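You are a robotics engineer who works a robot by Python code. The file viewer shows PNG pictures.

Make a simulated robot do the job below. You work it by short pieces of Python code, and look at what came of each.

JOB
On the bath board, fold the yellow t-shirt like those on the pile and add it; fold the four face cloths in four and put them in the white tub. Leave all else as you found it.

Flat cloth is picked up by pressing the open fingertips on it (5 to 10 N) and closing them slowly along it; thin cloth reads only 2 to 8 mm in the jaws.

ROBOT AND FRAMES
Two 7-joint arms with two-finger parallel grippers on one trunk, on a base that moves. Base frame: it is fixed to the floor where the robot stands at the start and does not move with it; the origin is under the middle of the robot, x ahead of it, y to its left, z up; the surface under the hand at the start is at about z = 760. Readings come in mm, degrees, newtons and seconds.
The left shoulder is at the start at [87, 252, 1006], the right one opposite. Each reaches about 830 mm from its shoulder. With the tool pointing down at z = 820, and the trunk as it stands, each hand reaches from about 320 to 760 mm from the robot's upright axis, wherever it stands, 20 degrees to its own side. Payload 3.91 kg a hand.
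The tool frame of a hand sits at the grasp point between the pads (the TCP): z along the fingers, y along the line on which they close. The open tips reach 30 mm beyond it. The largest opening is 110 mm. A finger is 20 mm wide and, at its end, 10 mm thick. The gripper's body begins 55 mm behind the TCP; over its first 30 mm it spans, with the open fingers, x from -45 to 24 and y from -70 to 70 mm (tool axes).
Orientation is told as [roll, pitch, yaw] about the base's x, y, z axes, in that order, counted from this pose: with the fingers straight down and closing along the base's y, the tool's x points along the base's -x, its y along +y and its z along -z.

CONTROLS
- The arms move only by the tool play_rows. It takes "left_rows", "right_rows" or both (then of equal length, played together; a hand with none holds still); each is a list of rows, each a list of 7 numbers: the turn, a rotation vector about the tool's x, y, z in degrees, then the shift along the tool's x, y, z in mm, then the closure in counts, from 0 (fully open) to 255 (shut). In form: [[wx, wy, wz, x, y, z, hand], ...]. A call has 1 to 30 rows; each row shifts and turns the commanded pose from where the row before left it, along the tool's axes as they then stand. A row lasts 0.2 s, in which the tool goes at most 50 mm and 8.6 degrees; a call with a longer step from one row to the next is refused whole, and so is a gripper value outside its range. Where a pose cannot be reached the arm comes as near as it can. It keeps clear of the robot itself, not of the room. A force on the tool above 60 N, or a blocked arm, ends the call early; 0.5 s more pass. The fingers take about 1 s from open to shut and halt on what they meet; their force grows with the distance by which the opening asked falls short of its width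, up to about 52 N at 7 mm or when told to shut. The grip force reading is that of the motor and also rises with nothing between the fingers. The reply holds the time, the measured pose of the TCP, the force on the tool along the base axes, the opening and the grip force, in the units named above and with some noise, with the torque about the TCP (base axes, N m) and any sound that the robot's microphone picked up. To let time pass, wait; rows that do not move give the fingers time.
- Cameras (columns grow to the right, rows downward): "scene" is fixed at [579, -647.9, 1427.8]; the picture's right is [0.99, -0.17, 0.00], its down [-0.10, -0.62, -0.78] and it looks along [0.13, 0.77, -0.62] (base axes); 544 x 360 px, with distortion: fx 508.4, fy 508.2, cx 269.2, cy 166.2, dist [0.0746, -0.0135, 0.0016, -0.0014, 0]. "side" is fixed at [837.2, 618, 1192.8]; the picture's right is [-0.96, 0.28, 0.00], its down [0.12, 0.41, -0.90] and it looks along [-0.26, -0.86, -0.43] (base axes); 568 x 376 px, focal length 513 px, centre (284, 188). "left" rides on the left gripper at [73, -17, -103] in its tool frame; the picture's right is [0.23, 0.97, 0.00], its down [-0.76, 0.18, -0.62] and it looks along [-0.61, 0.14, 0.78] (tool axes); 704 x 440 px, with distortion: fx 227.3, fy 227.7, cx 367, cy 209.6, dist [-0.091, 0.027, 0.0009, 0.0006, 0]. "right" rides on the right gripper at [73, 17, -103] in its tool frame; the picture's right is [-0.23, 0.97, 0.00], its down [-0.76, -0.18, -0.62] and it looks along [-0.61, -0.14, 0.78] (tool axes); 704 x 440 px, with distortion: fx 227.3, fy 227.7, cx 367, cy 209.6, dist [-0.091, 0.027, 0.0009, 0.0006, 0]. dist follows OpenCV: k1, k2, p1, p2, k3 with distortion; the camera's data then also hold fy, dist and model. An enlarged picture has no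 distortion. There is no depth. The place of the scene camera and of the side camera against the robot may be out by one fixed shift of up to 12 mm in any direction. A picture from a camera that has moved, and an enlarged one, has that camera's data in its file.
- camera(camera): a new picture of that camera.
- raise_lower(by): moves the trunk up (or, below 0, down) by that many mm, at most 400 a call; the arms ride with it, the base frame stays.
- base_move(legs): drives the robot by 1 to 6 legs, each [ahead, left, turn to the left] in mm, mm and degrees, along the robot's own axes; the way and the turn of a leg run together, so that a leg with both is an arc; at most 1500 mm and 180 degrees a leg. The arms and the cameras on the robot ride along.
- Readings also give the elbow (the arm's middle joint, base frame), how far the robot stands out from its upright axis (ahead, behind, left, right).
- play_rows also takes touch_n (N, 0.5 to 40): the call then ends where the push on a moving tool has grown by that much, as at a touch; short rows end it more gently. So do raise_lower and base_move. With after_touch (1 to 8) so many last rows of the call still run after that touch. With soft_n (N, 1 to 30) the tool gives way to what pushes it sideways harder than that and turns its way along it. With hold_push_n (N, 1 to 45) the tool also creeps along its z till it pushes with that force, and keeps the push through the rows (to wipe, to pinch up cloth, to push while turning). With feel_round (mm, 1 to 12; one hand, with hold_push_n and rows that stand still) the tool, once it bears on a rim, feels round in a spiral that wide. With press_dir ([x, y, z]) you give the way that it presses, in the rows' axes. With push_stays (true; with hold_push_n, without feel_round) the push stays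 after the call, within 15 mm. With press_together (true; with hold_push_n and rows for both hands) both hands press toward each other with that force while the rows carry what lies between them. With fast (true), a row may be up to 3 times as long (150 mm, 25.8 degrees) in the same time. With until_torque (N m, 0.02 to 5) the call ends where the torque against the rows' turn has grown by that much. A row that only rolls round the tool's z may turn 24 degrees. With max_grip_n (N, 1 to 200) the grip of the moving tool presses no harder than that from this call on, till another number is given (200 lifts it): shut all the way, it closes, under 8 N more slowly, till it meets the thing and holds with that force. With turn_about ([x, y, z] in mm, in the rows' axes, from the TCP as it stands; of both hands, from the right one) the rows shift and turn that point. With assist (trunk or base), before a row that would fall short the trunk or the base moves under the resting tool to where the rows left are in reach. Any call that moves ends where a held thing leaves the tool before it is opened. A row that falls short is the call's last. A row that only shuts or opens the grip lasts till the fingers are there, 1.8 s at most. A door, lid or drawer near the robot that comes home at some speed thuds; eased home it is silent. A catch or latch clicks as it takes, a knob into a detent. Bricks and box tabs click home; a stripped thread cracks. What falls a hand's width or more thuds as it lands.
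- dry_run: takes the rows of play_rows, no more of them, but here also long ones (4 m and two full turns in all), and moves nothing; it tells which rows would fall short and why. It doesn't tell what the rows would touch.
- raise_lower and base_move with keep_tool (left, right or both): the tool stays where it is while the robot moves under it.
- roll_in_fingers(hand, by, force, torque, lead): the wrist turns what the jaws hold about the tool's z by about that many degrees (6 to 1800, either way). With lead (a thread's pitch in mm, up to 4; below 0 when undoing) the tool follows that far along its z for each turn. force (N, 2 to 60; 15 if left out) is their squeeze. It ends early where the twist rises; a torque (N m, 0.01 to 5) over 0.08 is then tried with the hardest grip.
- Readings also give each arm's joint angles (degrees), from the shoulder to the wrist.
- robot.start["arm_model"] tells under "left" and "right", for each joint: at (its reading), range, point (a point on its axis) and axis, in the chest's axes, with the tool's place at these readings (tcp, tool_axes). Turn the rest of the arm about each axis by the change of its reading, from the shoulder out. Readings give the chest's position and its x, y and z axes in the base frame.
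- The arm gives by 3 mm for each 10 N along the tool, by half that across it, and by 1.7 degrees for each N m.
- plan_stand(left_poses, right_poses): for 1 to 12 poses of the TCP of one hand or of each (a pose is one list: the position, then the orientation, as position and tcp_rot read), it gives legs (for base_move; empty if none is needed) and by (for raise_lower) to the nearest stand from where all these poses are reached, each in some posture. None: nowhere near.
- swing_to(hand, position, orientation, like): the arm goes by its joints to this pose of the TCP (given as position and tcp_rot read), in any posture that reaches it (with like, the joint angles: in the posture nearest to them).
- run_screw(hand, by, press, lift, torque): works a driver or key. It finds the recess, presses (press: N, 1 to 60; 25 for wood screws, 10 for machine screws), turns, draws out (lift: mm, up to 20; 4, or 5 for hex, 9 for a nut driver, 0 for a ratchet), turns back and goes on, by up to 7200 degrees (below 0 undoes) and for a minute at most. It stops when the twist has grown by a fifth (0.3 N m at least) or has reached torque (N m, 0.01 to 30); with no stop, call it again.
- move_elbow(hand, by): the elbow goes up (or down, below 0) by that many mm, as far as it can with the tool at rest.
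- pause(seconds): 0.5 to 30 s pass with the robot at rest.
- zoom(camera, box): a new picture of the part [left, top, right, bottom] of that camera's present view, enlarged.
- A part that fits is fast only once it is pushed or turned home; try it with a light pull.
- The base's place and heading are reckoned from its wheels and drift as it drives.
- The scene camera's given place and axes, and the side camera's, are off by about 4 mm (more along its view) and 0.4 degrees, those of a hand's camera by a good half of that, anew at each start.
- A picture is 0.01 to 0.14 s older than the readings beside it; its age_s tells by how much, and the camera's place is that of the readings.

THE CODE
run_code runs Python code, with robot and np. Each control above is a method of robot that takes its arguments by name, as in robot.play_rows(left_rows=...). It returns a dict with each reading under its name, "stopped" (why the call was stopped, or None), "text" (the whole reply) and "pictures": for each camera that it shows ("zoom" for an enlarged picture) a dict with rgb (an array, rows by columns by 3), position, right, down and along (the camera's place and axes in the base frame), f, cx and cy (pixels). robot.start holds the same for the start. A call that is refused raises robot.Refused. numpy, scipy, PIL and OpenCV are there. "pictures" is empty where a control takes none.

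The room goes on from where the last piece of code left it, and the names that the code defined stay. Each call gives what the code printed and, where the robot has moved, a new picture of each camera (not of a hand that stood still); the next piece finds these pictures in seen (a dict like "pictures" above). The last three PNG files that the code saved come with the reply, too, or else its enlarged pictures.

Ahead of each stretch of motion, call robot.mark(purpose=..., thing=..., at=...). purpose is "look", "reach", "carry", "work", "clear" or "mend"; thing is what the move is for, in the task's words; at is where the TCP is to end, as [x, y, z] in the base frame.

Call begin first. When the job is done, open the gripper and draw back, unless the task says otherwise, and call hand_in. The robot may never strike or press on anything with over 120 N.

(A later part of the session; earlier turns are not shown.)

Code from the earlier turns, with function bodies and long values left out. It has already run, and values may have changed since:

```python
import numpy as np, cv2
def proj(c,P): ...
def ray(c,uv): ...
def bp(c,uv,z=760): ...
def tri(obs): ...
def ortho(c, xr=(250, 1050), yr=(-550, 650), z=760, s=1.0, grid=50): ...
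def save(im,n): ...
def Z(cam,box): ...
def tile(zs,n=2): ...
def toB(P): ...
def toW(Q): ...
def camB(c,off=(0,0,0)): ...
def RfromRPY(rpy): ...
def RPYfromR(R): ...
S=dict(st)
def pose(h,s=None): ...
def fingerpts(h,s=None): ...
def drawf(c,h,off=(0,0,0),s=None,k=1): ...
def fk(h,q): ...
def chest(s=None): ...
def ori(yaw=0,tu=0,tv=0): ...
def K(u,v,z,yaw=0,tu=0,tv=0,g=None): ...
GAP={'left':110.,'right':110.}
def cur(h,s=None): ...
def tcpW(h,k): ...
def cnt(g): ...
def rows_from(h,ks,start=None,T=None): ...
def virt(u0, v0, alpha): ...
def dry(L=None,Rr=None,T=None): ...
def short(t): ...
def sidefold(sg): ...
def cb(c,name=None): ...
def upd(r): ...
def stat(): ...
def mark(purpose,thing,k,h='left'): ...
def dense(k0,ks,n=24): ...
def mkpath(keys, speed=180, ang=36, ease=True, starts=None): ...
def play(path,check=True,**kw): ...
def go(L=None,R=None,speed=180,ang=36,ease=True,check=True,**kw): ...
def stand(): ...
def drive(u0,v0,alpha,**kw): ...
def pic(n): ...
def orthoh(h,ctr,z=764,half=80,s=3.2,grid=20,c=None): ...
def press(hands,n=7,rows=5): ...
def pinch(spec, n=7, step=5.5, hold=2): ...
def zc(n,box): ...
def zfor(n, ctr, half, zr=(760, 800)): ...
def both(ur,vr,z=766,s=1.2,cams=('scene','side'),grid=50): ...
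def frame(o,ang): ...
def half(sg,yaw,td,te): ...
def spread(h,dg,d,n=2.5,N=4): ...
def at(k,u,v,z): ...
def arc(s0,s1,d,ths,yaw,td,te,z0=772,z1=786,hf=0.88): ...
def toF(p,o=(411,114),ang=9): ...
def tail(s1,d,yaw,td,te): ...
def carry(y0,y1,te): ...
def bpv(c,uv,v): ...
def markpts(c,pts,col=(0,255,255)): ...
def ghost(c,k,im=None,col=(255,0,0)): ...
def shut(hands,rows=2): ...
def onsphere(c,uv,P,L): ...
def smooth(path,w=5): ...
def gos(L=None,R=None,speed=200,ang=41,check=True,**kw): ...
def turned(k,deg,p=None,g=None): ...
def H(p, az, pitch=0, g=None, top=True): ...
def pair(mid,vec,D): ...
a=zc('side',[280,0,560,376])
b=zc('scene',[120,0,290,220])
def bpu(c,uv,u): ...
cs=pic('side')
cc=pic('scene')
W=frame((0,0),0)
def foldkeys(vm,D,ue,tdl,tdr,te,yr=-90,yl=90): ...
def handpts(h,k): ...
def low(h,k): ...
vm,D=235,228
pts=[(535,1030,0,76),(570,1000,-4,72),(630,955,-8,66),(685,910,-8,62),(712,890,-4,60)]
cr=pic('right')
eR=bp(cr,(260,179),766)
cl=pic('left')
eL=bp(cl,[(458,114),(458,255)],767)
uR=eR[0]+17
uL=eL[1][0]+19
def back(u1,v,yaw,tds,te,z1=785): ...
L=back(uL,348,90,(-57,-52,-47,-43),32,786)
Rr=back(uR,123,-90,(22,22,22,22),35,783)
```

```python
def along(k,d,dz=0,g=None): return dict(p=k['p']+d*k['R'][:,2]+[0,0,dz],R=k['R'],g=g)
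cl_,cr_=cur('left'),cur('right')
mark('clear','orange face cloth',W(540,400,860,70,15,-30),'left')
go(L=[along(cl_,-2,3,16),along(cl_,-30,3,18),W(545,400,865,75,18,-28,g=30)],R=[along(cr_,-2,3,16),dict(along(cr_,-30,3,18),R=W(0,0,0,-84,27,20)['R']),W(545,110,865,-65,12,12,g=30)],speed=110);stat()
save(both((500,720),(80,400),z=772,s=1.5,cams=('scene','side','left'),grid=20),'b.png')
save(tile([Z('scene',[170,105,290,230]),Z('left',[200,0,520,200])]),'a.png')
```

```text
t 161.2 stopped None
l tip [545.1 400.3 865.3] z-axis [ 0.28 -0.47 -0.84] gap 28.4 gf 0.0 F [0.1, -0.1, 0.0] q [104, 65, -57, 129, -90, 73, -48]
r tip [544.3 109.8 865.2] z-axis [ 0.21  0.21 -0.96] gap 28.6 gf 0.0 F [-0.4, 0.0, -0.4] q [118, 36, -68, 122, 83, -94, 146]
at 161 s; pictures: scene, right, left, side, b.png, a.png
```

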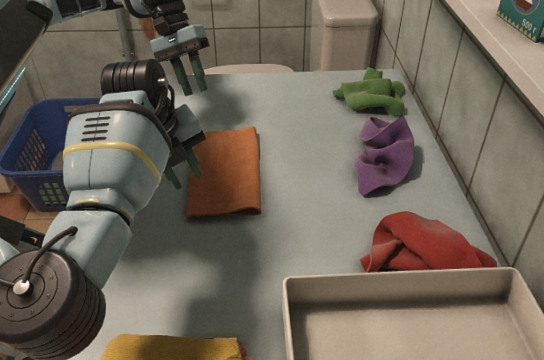

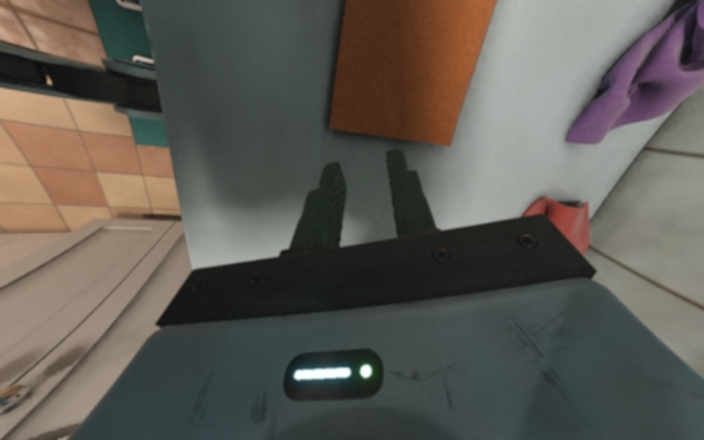

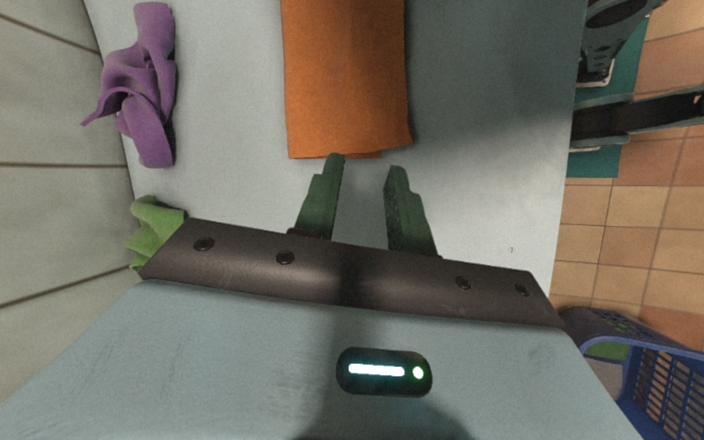

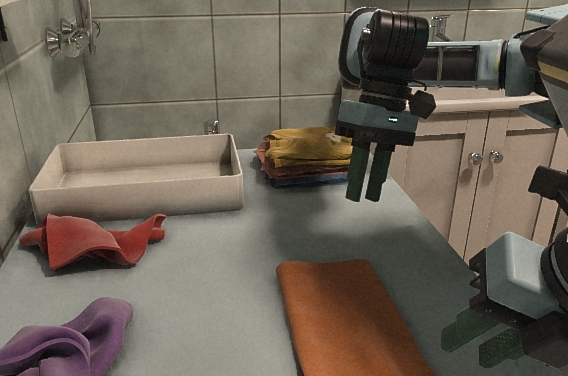

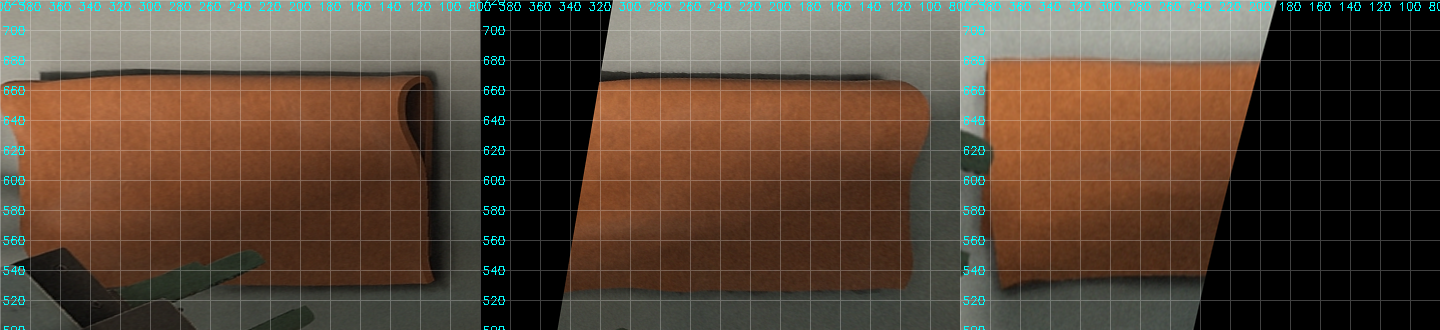

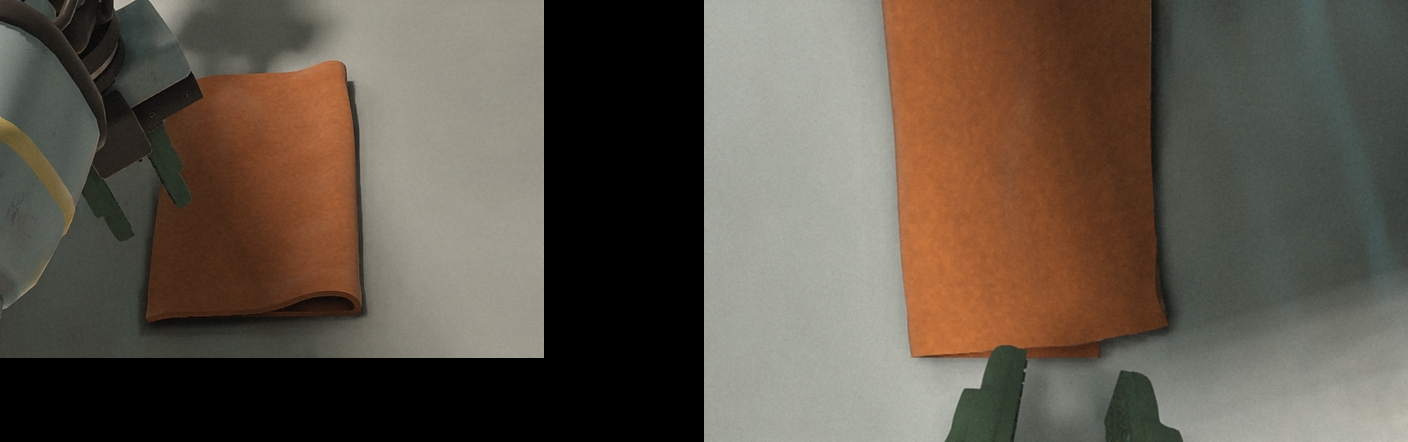

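```python
zl=camB(Z('left',[200,0,520,200]));zs=zc('scene',[170,105,290,230])
print('left frame: bottom corner',bp(zl,(396,357),767),'top corner',bp(zl,(463,326),770),'fold',bp(zl,(208,356),778))
zs2=zc('scene',[180,195,270,225]);save(tile([zs2,Z('left',[340,120,430,176])]),'a.png')
```

```text
left frame: bottom corner [563.24156983 387.03055065 767.        ] top corner [527.7455308  373.36499021 770.        ] fold [674.74279559 382.77248343 778.        ]
at 161 s; pictures: a.png
```

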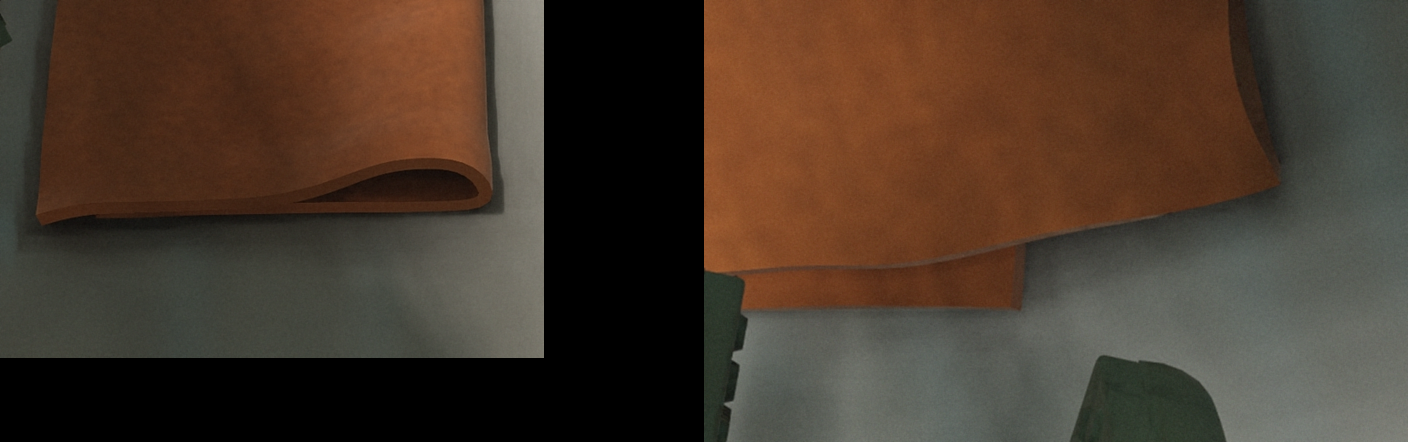

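```python
def fixstart(h):
    return None
_rows_from=rows_from
def rows_from(h,ks,start=None,T=None):
    if start is None and T is None:
        p,R=pose(h);Fz=S[h+'_wrist_force'][2]
        if Fz>3: p=p-np.array([0,0,0.42*Fz])
        start=(p,R)
    return _rows_from(h,ks,start,T)
k=K(545,305,771,0,0,0,g=38)
mark('mend','orange face cloth',k,'left')
go(L=[K(545,330,825,25,5,-8,g=38),K(545,305,788,0,0,0,g=38),k],R=[K(560,90,870,-45,8,8,g=50),K(575,80,875,-25,4,4,g=60),K(585,80,875,-15,2,2,g=60)],speed=150,ang=41)
press(['left'],n=6,rows=4);stat()
def pinch(spec,n=7,step=5.5,hold=2):
    N=int(np.ceil(max(GAP[h] for h in spec)/step));kw={}
    for h,d in spec.items():
        g0=GAP[h];R=pose(h)[1];sh=R.T@toW([d[0],d[1],0])*g0/2/N;rows=[]
        if np.linalg.norm(sh)<0.05: sh=np.array([0.05,0,0])
        for i in range(1,N+1):
            rows.append([0,0,0]+[float(x) for x in sh]+[cnt(g0*(1-i/N))])
        kw[h+'_rows']=rows+[[0,0,0,0,0,0,255]]*hold;GAP[h]=0.
    return upd(robot.play_rows(**kw,**({'hold_push_n':n} if n else {})))
pinch({'left':(0,0)},n=6);stat()
save(tile([Z('scene',[170,105,290,230]),Z('left',[200,0,520,200])]),'a.png')
```

```text
t 164.9 stopped None
l tip [544.8 304.8 769.9] z-axis [ 0. -0. -1.] gap 38.2 gf 0.0 F [0.3, 0.4, 4.8] q [114, 30, -80, 110, -98, 98, -101]
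r tip [584.8  79.3 875.1] z-axis [ 0.04  0.04 -1.  ] gap 59.6 gf 0.0 F [-0.4, 0.0, -0.2] q [126, 32, -76, 103, 93, -101, 86]
t 172.9 stopped None
l tip [544.  304.5 769.7] z-axis [ 0.  0. -1.] gap 6.2 gf 16.6 F [0.2, 0.7, 5.2] q [114, 30, -80, 110, -98, 98, -101]
r tip [584.7  79.4 875.2] z-axis [ 0.04  0.04 -1.  ] gap 59.6 gf 0.1 F [-0.3, 0.0, -0.3] q [126, 32, -76, 103, 93, -101, 86]
at 173 s; pictures: scene, right, left, side, a.png
```

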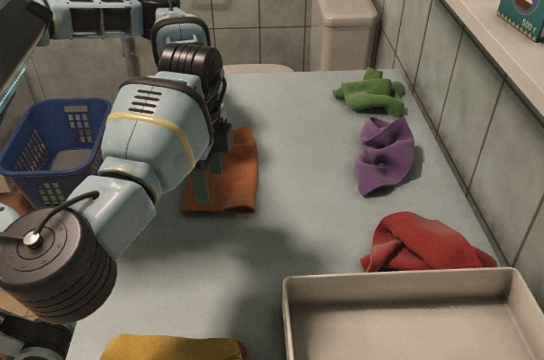

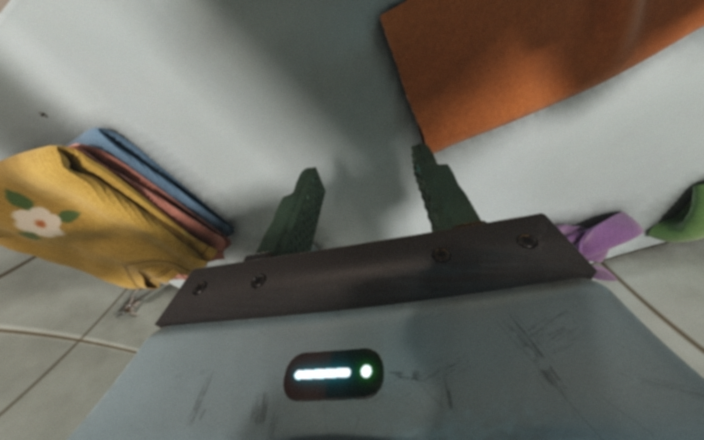

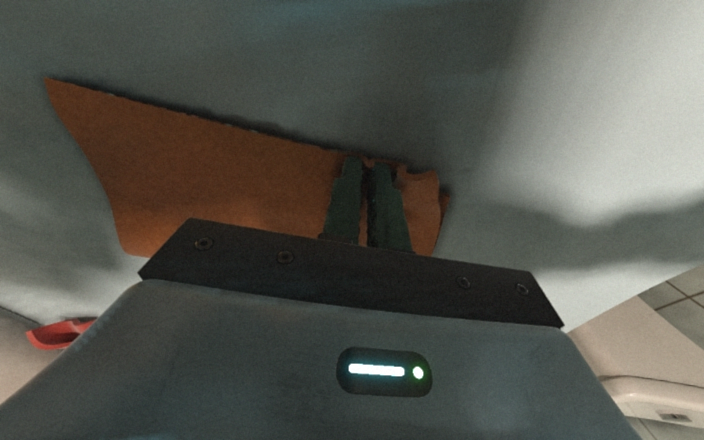

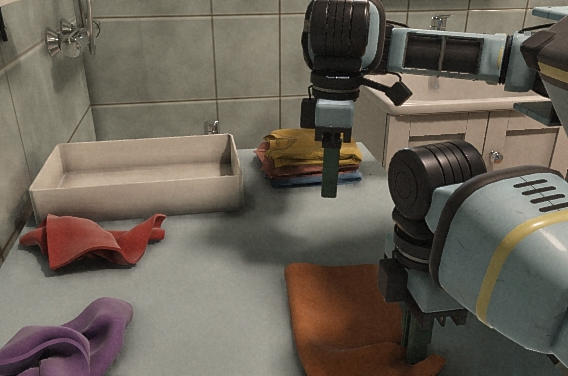

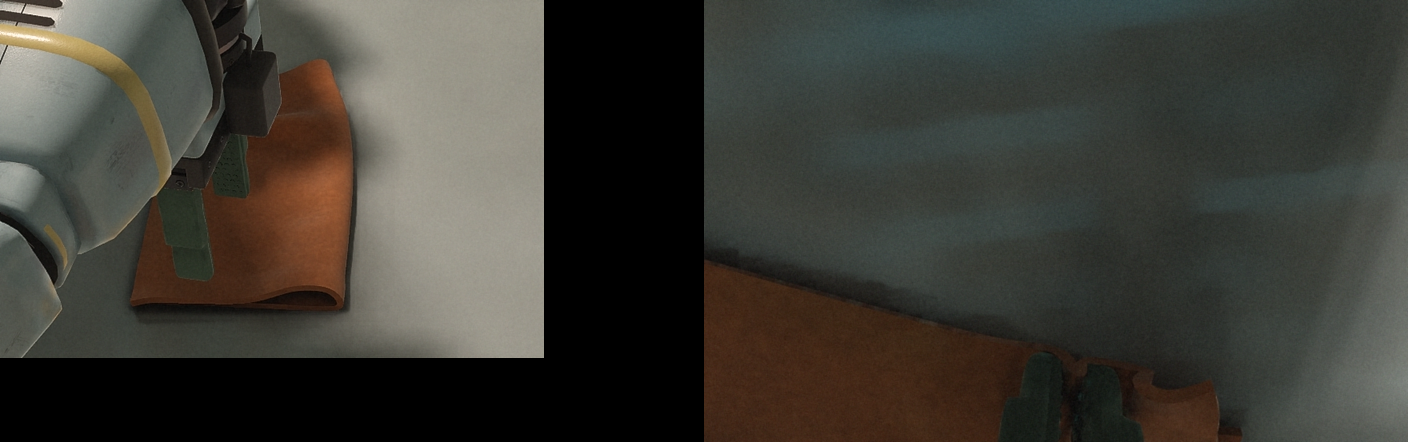

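```python
mark('mend','orange face cloth',K(569,306,775,0),'left')
go(L=[K(548,305,792,0),K(566,306,796,0),K(569,306,776,0)],speed=70);stat()
go(L=[K(569,306,773,0,g=20),K(569.5,306,773,0,g=42)],speed=3,ease=False);stat()
go(L=[K(568,315,820,0,g=42),K(560,430,890,0,10,0,g=42)],speed=180);stat()
save(both((490,720),(80,400),z=772,s=1.5,cams=('scene','right','left'),grid=20),'b.png')
save(tile([Z('scene',[170,105,290,230]),Z('side',[260,240,470,376])]),'a.png')
```

```text
t 174.6 stopped None
l tip [568.5 306.3 775. ] z-axis [-0.  0. -1.] gap 6.2 gf 16.0 F [0.0, 0.3, 0.6] q [115, 29, -79, 105, -97, 98, -106]
r tip [584.9  79.4 875.1] z-axis [ 0.04  0.04 -1.  ] gap 59.6 gf 0.0 F [-0.3, 0.0, -0.3] q [126, 32, -76, 103, 93, -101, 86]
t 175.9 stopped None
l tip [569.1 305.3 773.8] z-axis [-0. -0. -1.] gap 42.2 gf 0.0 F [0.0, 0.0, 0.7] q [115, 29, -79, 105, -98, 98, -106]
r tip [584.9  79.3 875.1] z-axis [ 0.04  0.04 -1.  ] gap 59.6 gf 0.0 F [-0.4, -0.1, -0.2] q [126, 32, -76, 103, 93, -101, 86]
t 177.8 stopped None
l tip [560.6 430.5 890. ] z-axis [ 0.18  0.   -0.98] gap 42.2 gf 0.0 F [0.0, -0.1, 0.0] q [127, 51, -73, 119, -90, 101, -113]
r tip [585.1  80.  874.9] z-axis [ 0.04  0.04 -1.  ] gap 59.6 gf 0.0 F [-0.4, 0.0, 0.0] q [126, 32, -76, 103, 93, -101, 86]
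at 178 s; pictures: scene, left, side, b.png, a.png
```

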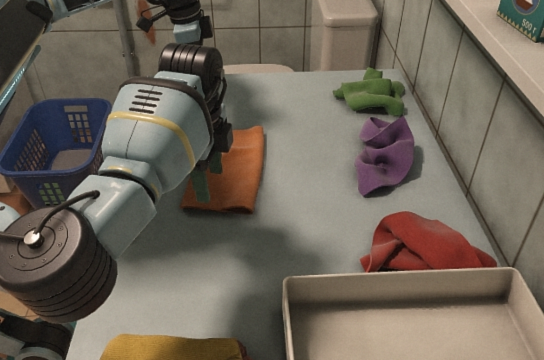

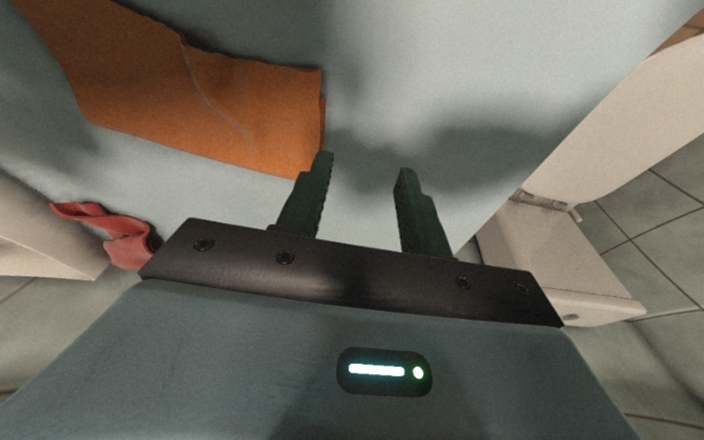

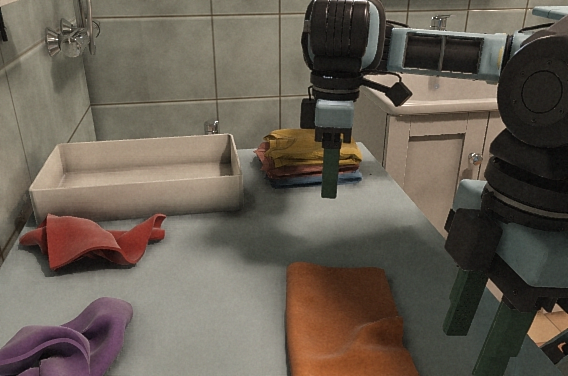

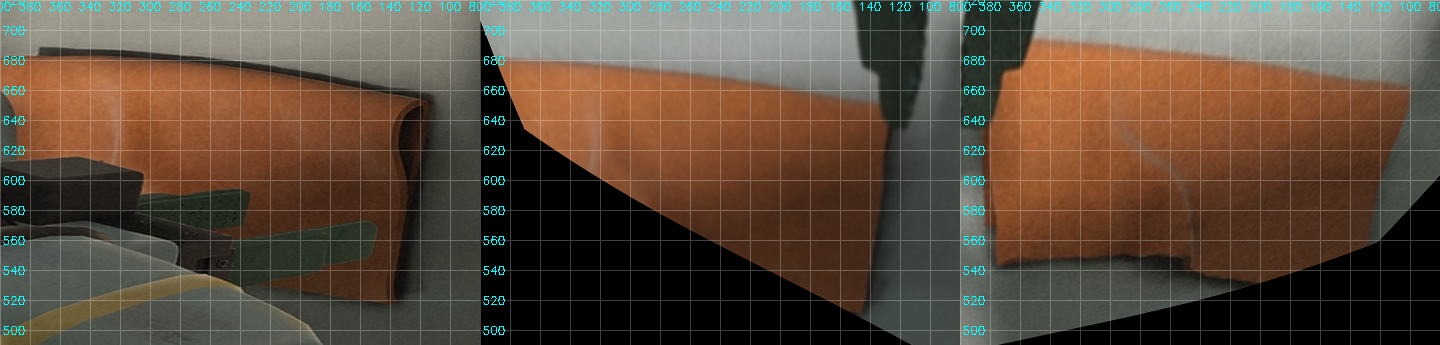

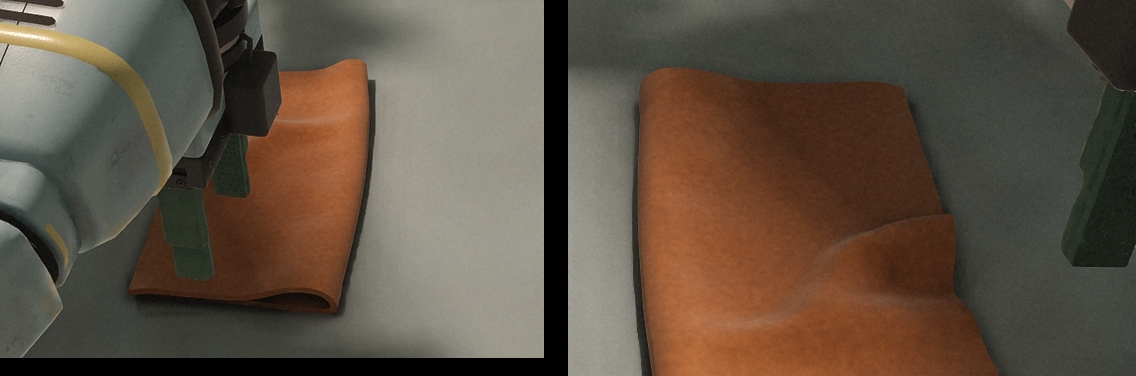

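```python
def pinch(spec,n=7,step=5.5,hold=1):
    N=int(np.ceil(max(GAP[h] for h in spec)/step));kw={}
    for h,d in spec.items():
        g0=GAP[h];R=pose(h)[1];sh=R.T@toW([d[0],d[1],0])*g0/2/N;rows=[]
        for i in range(1,N+1):
            s=sh if np.linalg.norm(sh)>0.7 else np.array([0.8*(-1)**i,0,0])
            rows.append([0,0,0]+[float(x) for x in s]+[cnt(g0*(1-i/N))])
        kw[h+'_rows']=rows+[[0,0,0,0,0,0,255]]*hold;GAP[h]=0.
    return upd(robot.play_rows(**kw,**({'hold_push_n':n} if n else {})))
kL=K(553,349,805,-3,g=32);kR=K(522,168,805,-9,g=32)
print(short(dry([kL,K(553,333,770,-3),K(690,320,885,-6,-10)],[kR,K(522,184,770,-9),K(665,170,885,-6,-10)])))
mark('mend','orange face cloth',kL,'left')
go(L=[kL],R=[kR],speed=180);stat()
save(np.hstack([orthoh('left',(560,350),z=770,half=60,s=4),orthoh('right',(530,165),z=769,half=60,s=4)]),'a.png')
```

```text
every row is in reach
t 179.2 stopped None
l tip [552.2 347.9 804.4] z-axis [-0.01  0.   -1.  ] gap 31.6 gf 0.0 F [0.0, 0.2, 0.4] q [120, 37, -80, 111, -91, 98, -109]
r tip [521.4 167.4 804.3] z-axis [ 0.01 -0.   -1.  ] gap 31.6 gf 0.0 F [-0.3, -0.2, 0.0] q [120, 20, -81, 109, 87, -98, 97]
at 179 s; pictures: scene, right, left, side, a.png
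```

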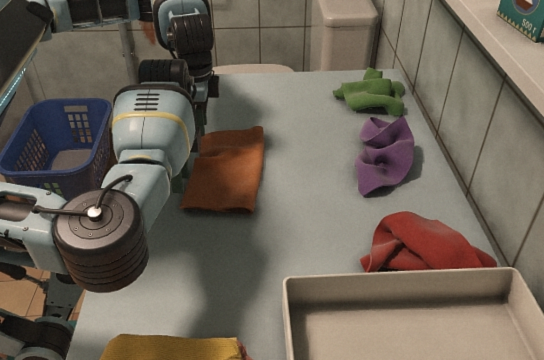

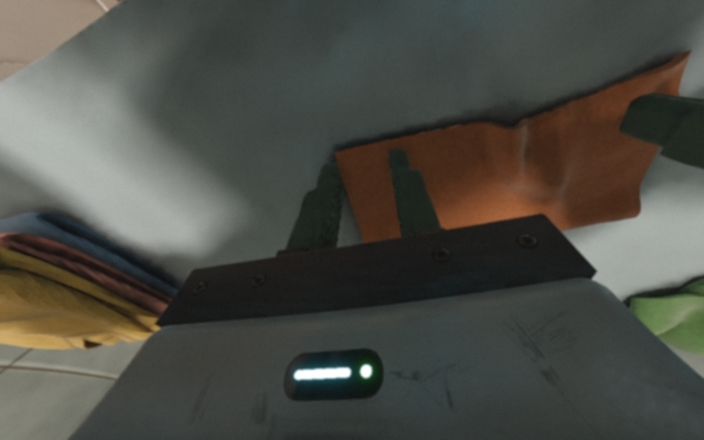

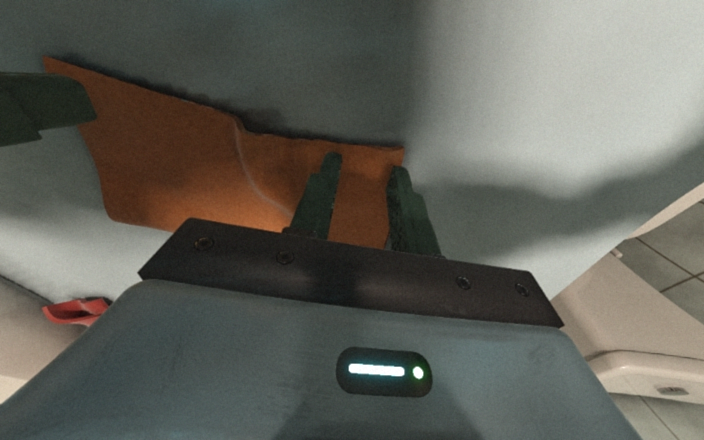

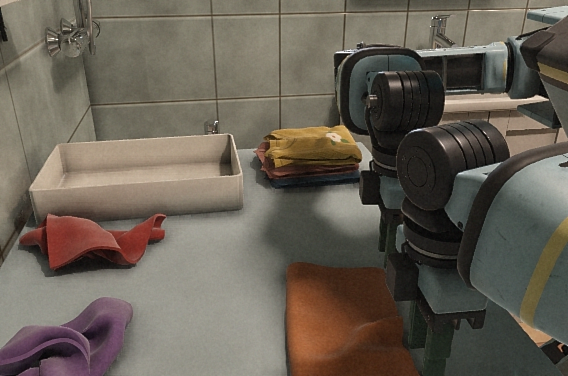

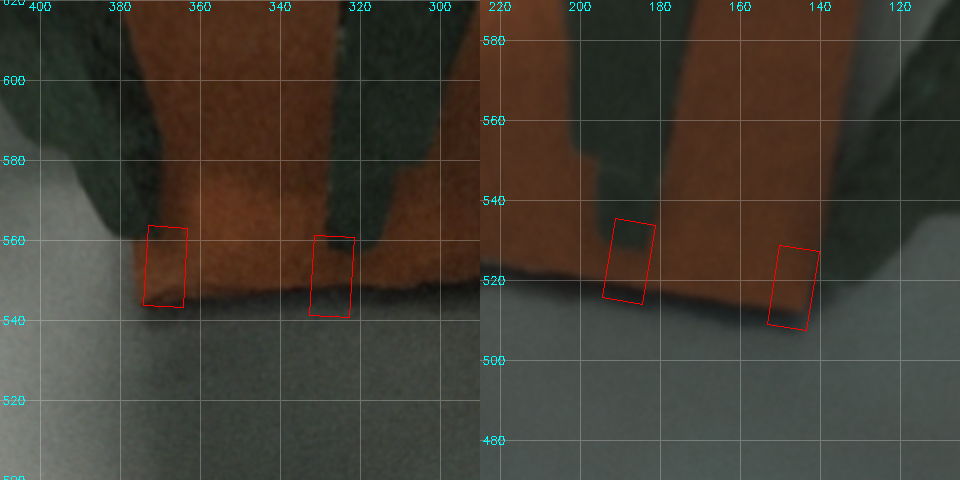

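```python
go(L=[K(556,349,771,2,g=32)],R=[K(521,169,767,-9,g=32)],speed=90)
press(['left','right'],n=6,rows=4);stat()
pinch({'left':(0.03,-1),'right':(.156,.988)},n=6);stat()
if min(S['left_finger_gap'],S['right_finger_gap'])>3:
    mark('mend','orange face cloth',K(700,322,880,-6,-8),'left')
    go(L=[K(570,334,815,-1,-3),K(630,331,870,-4,-8),K(703,323,882,-6,-10)],R=[K(538,181,812,-8,-3),K(605,172,870,-7,-8),K(683,162,882,-6,-10)],speed=120);stat()
save(both((480,760),(80,420),z=767,s=1.4,cams=('scene','right','left'),grid=20),'b.png')
save(tile([Z('scene',[170,105,320,230]),Z('side',[200,200,470,376])]),'a.png')
```

```text
t 181.4 stopped None
l tip [555.9 349.4 768.9] z-axis [ 0. -0. -1.] gap 31.6 gf 0.1 F [0.9, 0.5, 5.5] q [116, 37, -82, 111, -96, 94, -105]
r tip [520.9 169.1 764.7] z-axis [ 0.  0. -1.] gap 31.6 gf 0.1 F [-0.6, -0.8, 7.2] q [117, 20, -85, 108, 83, -95, 96]
t 183.1 stopped None
l tip [556.4 334.3 768.2] z-axis [ 0.01  0.   -1.  ] gap 6.0 gf 6.9 F [-0.1, 2.0, 6.3] q [116, 35, -82, 110, -97, 95, -103]
r tip [523.2 184.4 764.6] z-axis [ 0.  0. -1.] gap 4.4 gf 9.0 F [-0.7, -2.3, 6.4] q [117, 18, -85, 106, 83, -95, 96]
t 185.8 stopped None
l tip [703.7 322.6 882. ] z-axis [-0.18 -0.01 -0.98] gap 3.6 gf 51.4 F [-0.3, 0.1, 0.2] q [133, 11, -86, 50, -81, 106, -145]
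r tip [683.8 163.1 881.9] z-axis [-0.17 -0.   -0.98] gap 4.4 gf 8.9 F [-0.2, 0.1, -0.1] q [132, 2, -85, 47, 99, -106, 53]
at 186 s; pictures: scene, right, left, side, b.png, a.png
```

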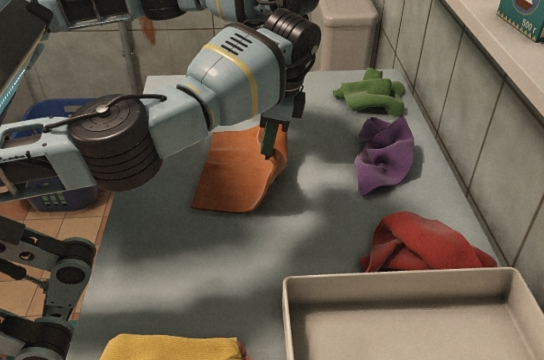

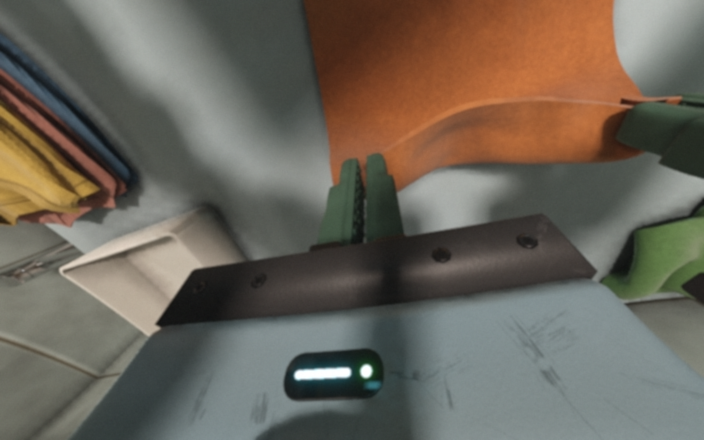

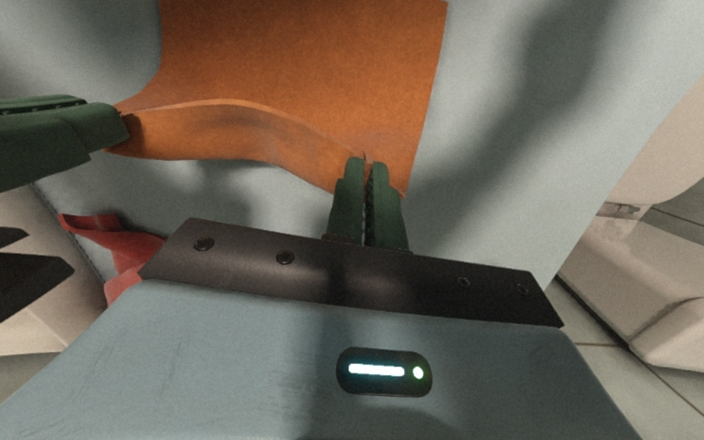

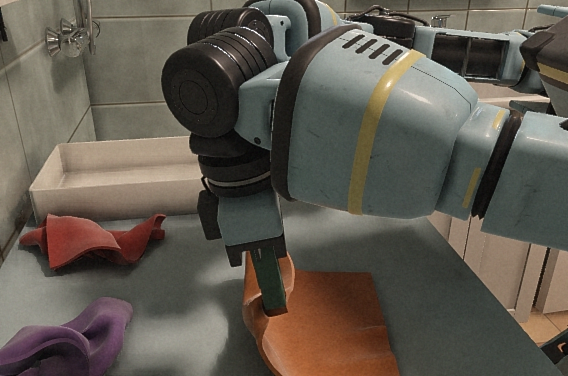

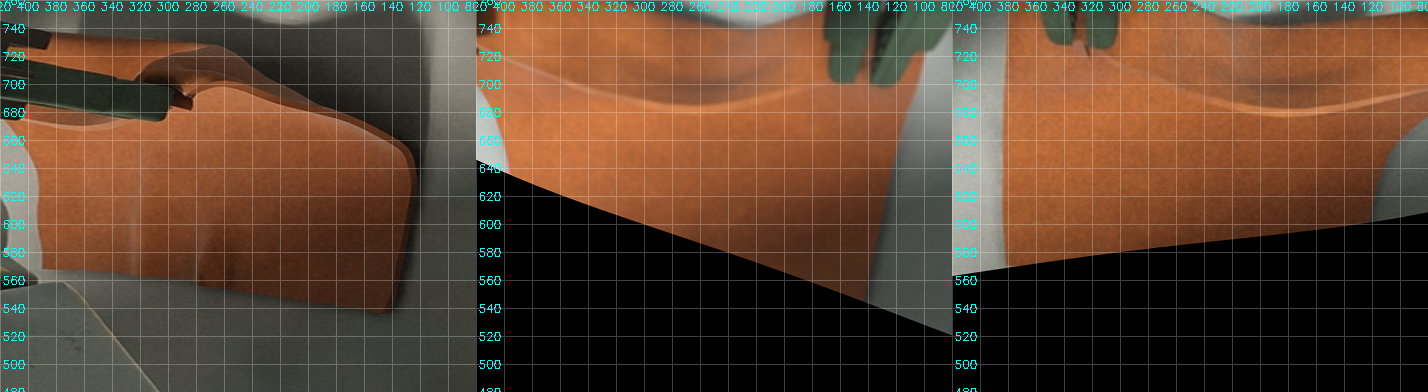

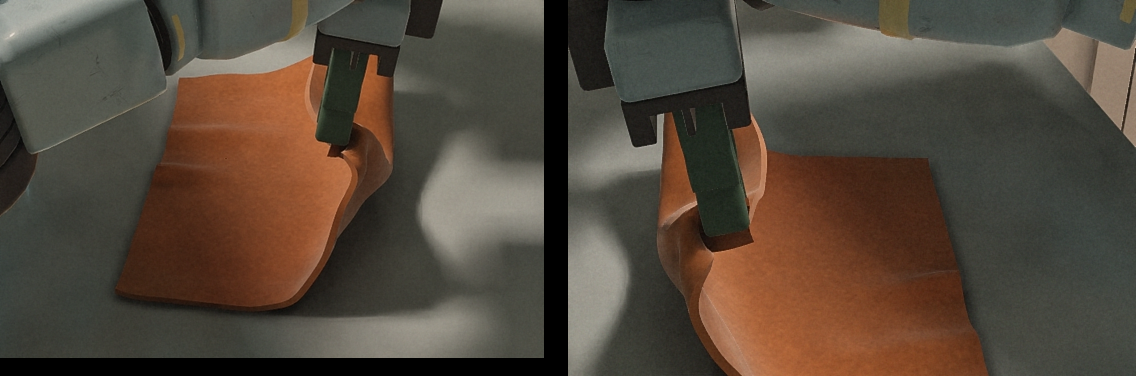

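```python
go(L=[K(650,334,872,-6,-6),K(606,342,835,-6,-2),K(589,344,802,-6,0)],R=[K(622,170,872,-6,-6),K(568,177,835,-7,-2),K(549,179,800,-7,0)],speed=110);stat()
save(np.hstack([orthoh('left',(590,350),z=767,half=60,s=4),orthoh('right',(550,165),z=765,half=60,s=4)]),'b.png')
save(tile([Z('left',[240,60,520,235]),Z('right',[220,60,500,235]),Z('scene',[170,105,320,230])]),'a.png')
```

```text
t 187.9 stopped None
l tip [589.5 344.5 801.6] z-axis [-0.01  0.   -1.  ] gap 3.6 gf 52.5 F [0.1, 0.2, 0.4] q [125, 34, -87, 103, -90, 93, -118]
r tip [549.3 178.9 799.7] z-axis [-0.01 -0.   -1.  ] gap 4.4 gf 9.2 F [-0.2, 0.0, -0.1] q [125, 18, -88, 101, 91, -92, 90]
at 188 s; pictures: scene, right, left, side, b.png, a.png
```

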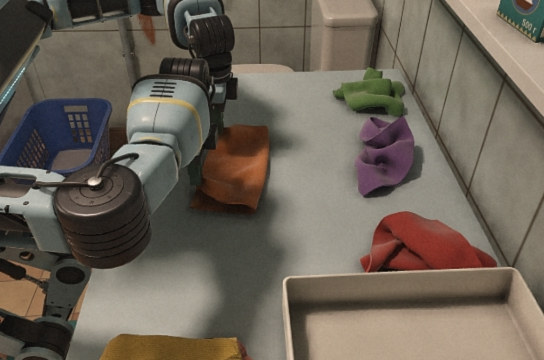

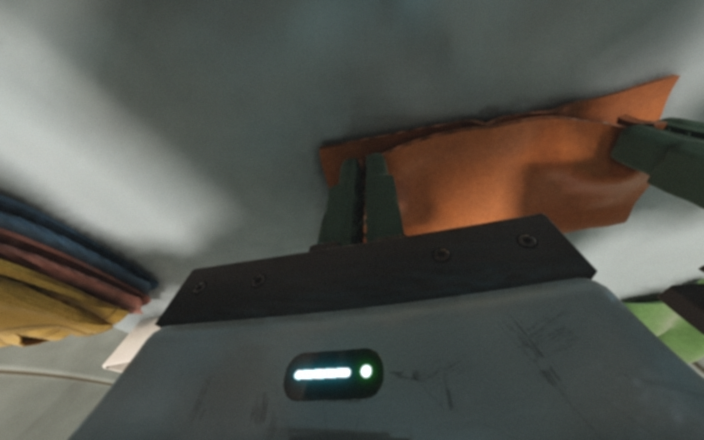

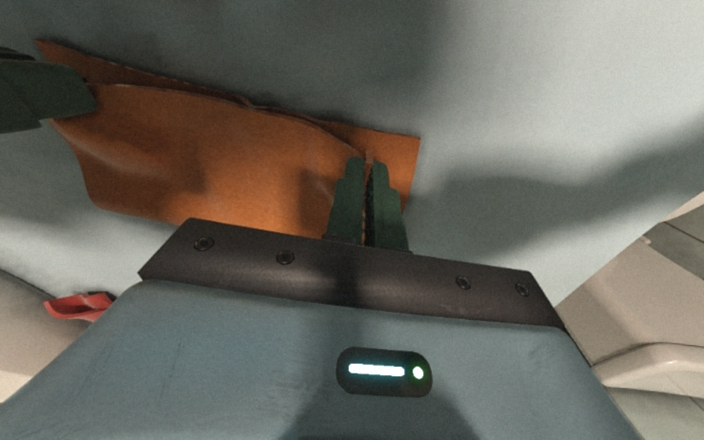

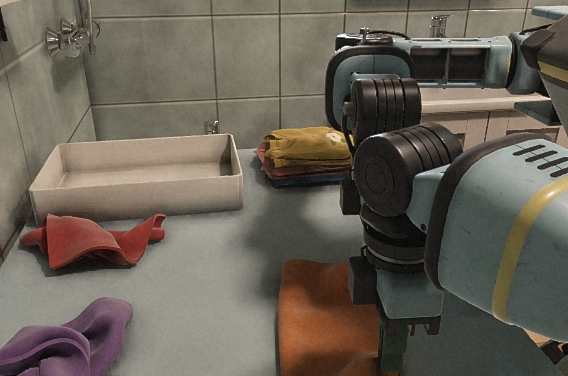

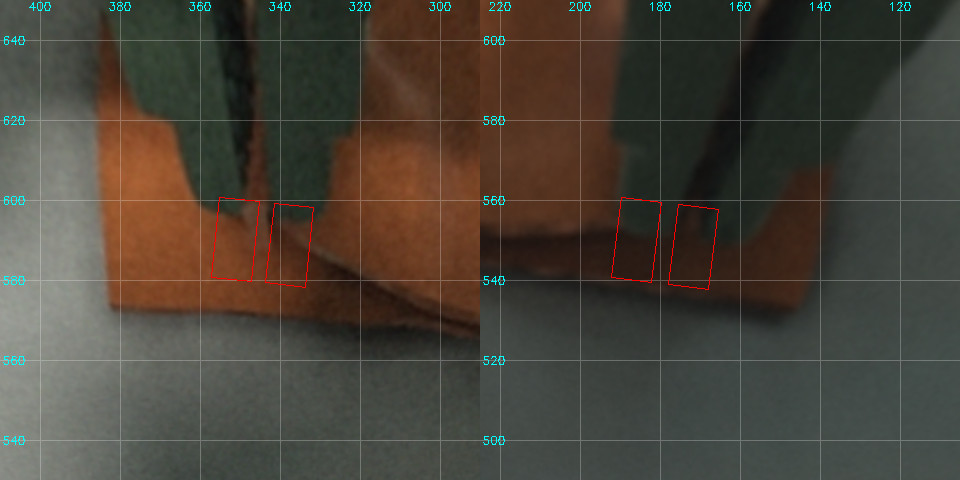

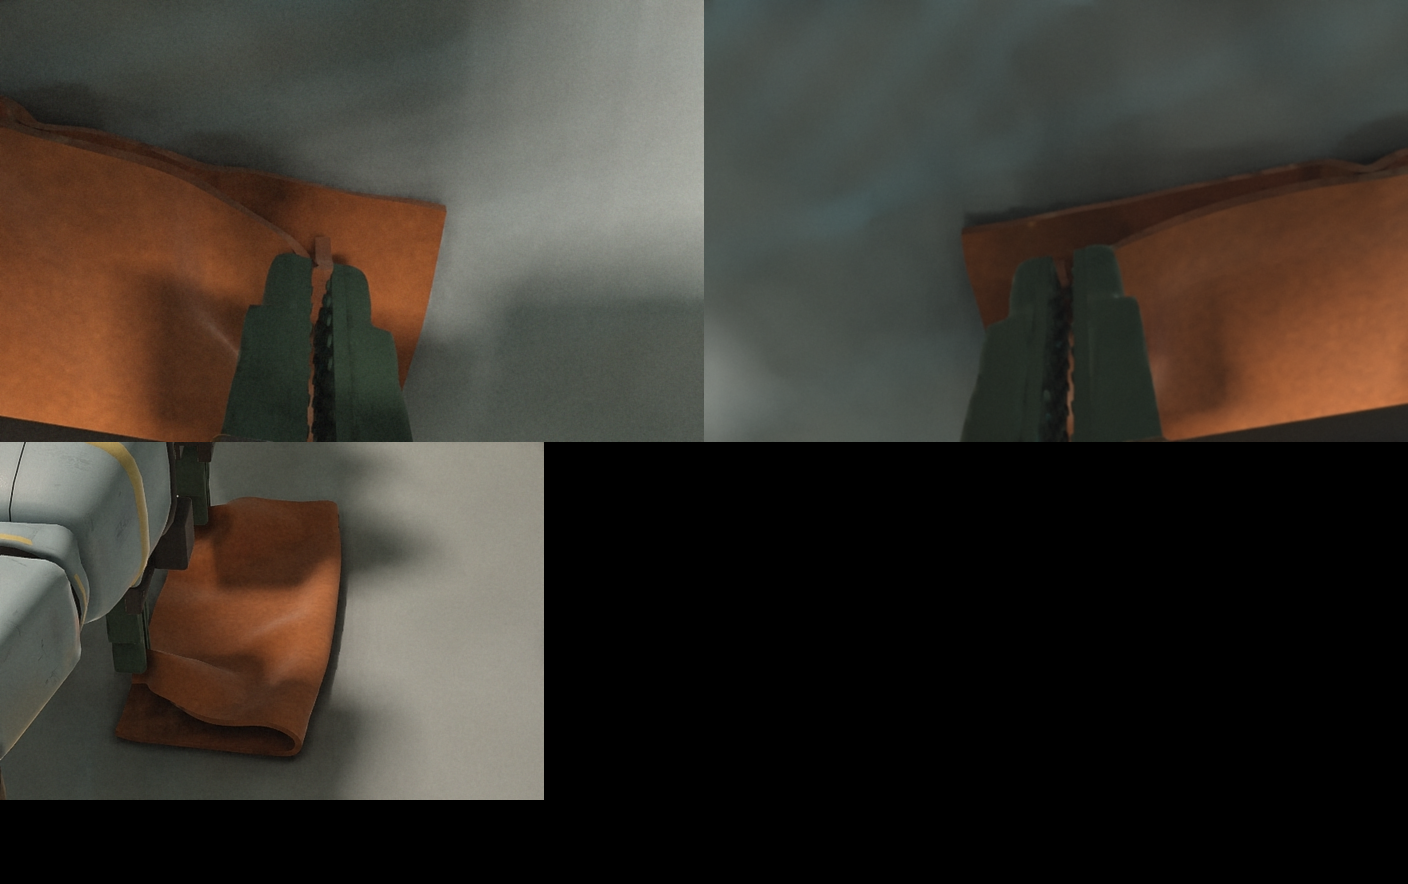

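```python
go(L=[K(583,345,777,-6)],R=[K(546,180,773,-7)],speed=70)
go(L=[K(583.5,353,776,-6,g=20),K(584,361,776,-6,g=36)],R=[K(545,172,772,-7,g=20),K(544,164,772,-7,g=36)],speed=25,ease=False)
mark('clear','orange face cloth',K(560,450,890,0,10),'left')
go(L=[K(584,366,820,-6,g=38),K(570,470,900,0,10,0,g=42)],R=[K(544,162,815,-7,g=45),K(590,225,860,-6,g=70)],speed=160);stat()
save(both((490,730),(80,420),z=772,s=1.4,cams=('scene','right','left'),grid=20),'b.png')
save(tile([Z('scene',[170,105,320,230]),Z('side',[240,230,470,376])]),'a.png')
```

```text
t 192.4 stopped None
l tip [569.1 469.7 900. ] z-axis [ 0.17 -0.   -0.99] gap 42.2 gf 0.0 F [-0.1, -0.1, 0.1] q [136, 57, -82, 116, -86, 97, -120]
r tip [589.4 225.1 859.7] z-axis [ 0.01 -0.   -1.  ] gap 70.8 gf 0.1 F [-0.3, -0.2, -0.2] q [132, 8, -86, 84, 96, -96, 82]
at 192 s; pictures: scene, right, left, side, b.png, a.png
```

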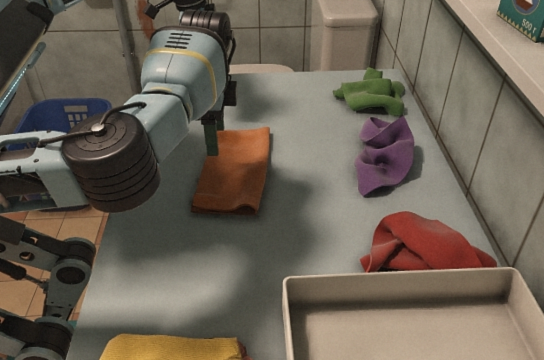

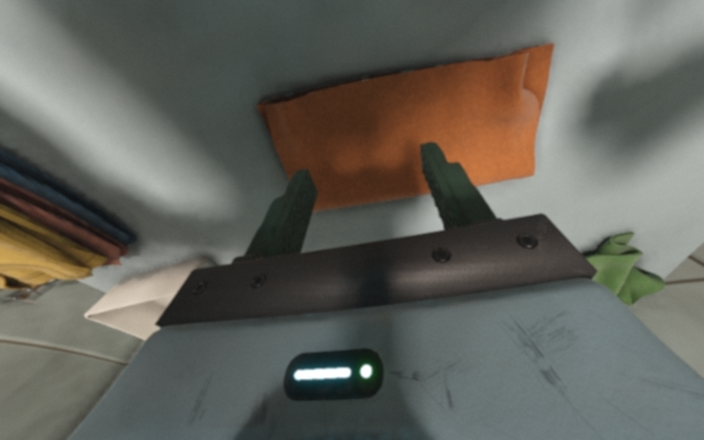

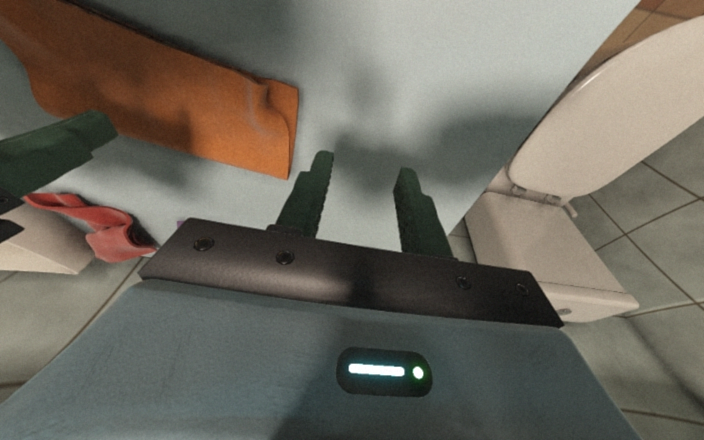

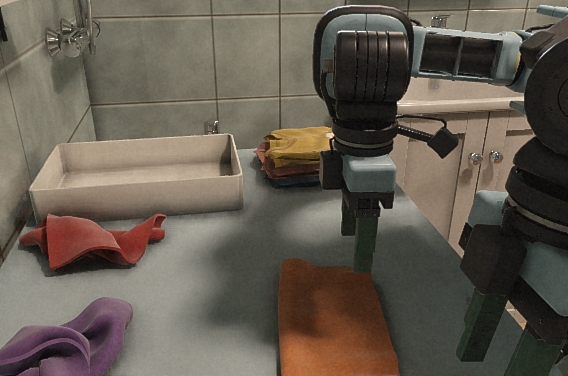

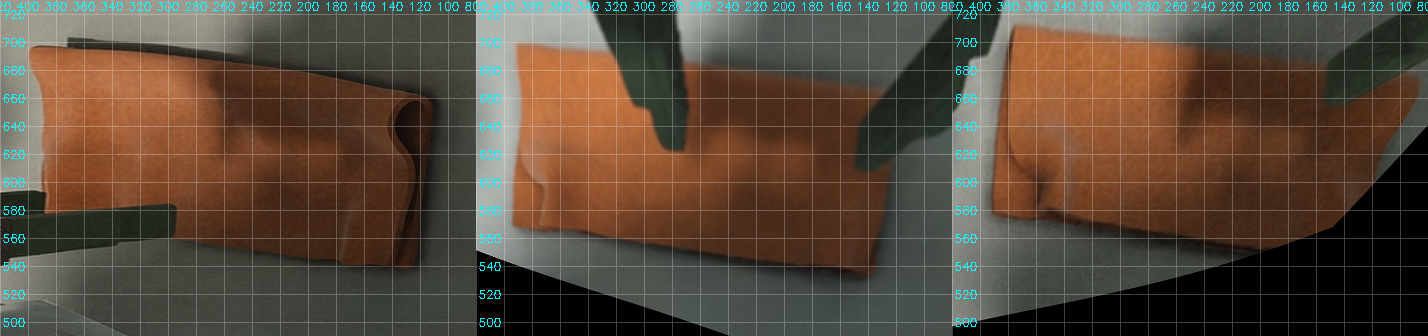

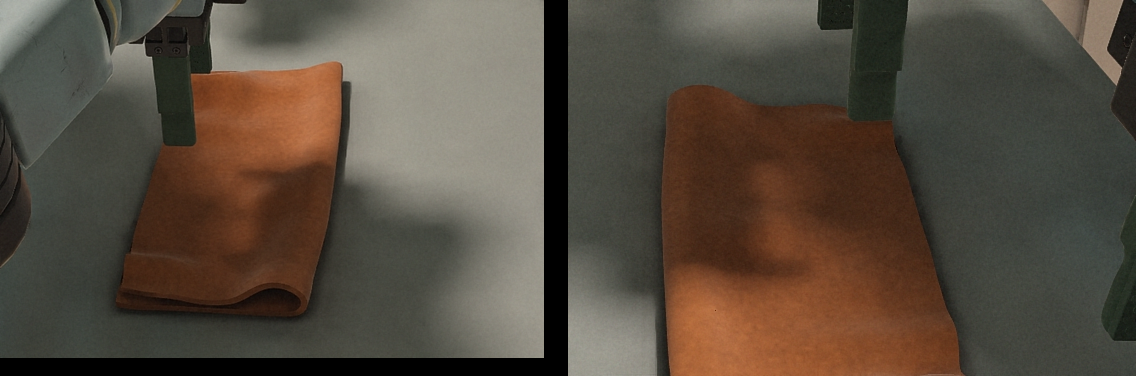

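```python
zl=camB(Z('left',[215,55,335,190]))
k=K(616,263,774,-7,g=70)
mark('reach','orange face cloth',k,'right')
go(R=[K(612,260,810,-7,g=70),k],speed=120)
press(['right'],n=8,rows=5);stat()
pinch({'right':(0,0)},n=8,step=7);stat()
save(tile([zl,Z('scene',[170,105,320,230]),Z('side',[240,230,470,376]),Z('right',[200,40,520,240])]),'a.png')
```

```text
t 195.8 stopped None
l tip [568.7 469.5 900.4] z-axis [ 0.17 -0.   -0.99] gap 42.2 gf 0.0 F [-0.1, -0.1, 0.0] q [136, 57, -82, 116, -86, 97, -120]
r tip [615.8 263.  768.9] z-axis [-0.  0. -1.] gap 69.6 gf 0.1 F [-0.9, -0.4, 8.4] q [124, 0, -91, 72, 89, -88, 78]
t 199.6 stopped None
l tip [568.7 469.6 900.5] z-axis [ 0.17 -0.   -0.99] gap 42.2 gf 0.0 F [-0.1, -0.1, 0.1] q [136, 57, -82, 116, -86, 97, -120]
r tip [616.1 263.7 770.2] z-axis [ 0.    0.01 -1.  ] gap 9.0 gf 51.2 F [-0.1, 0.6, 9.5] q [124, 0, -91, 72, 89, -88, 78]
at 200 s; pictures: scene, right, side, a.png
```

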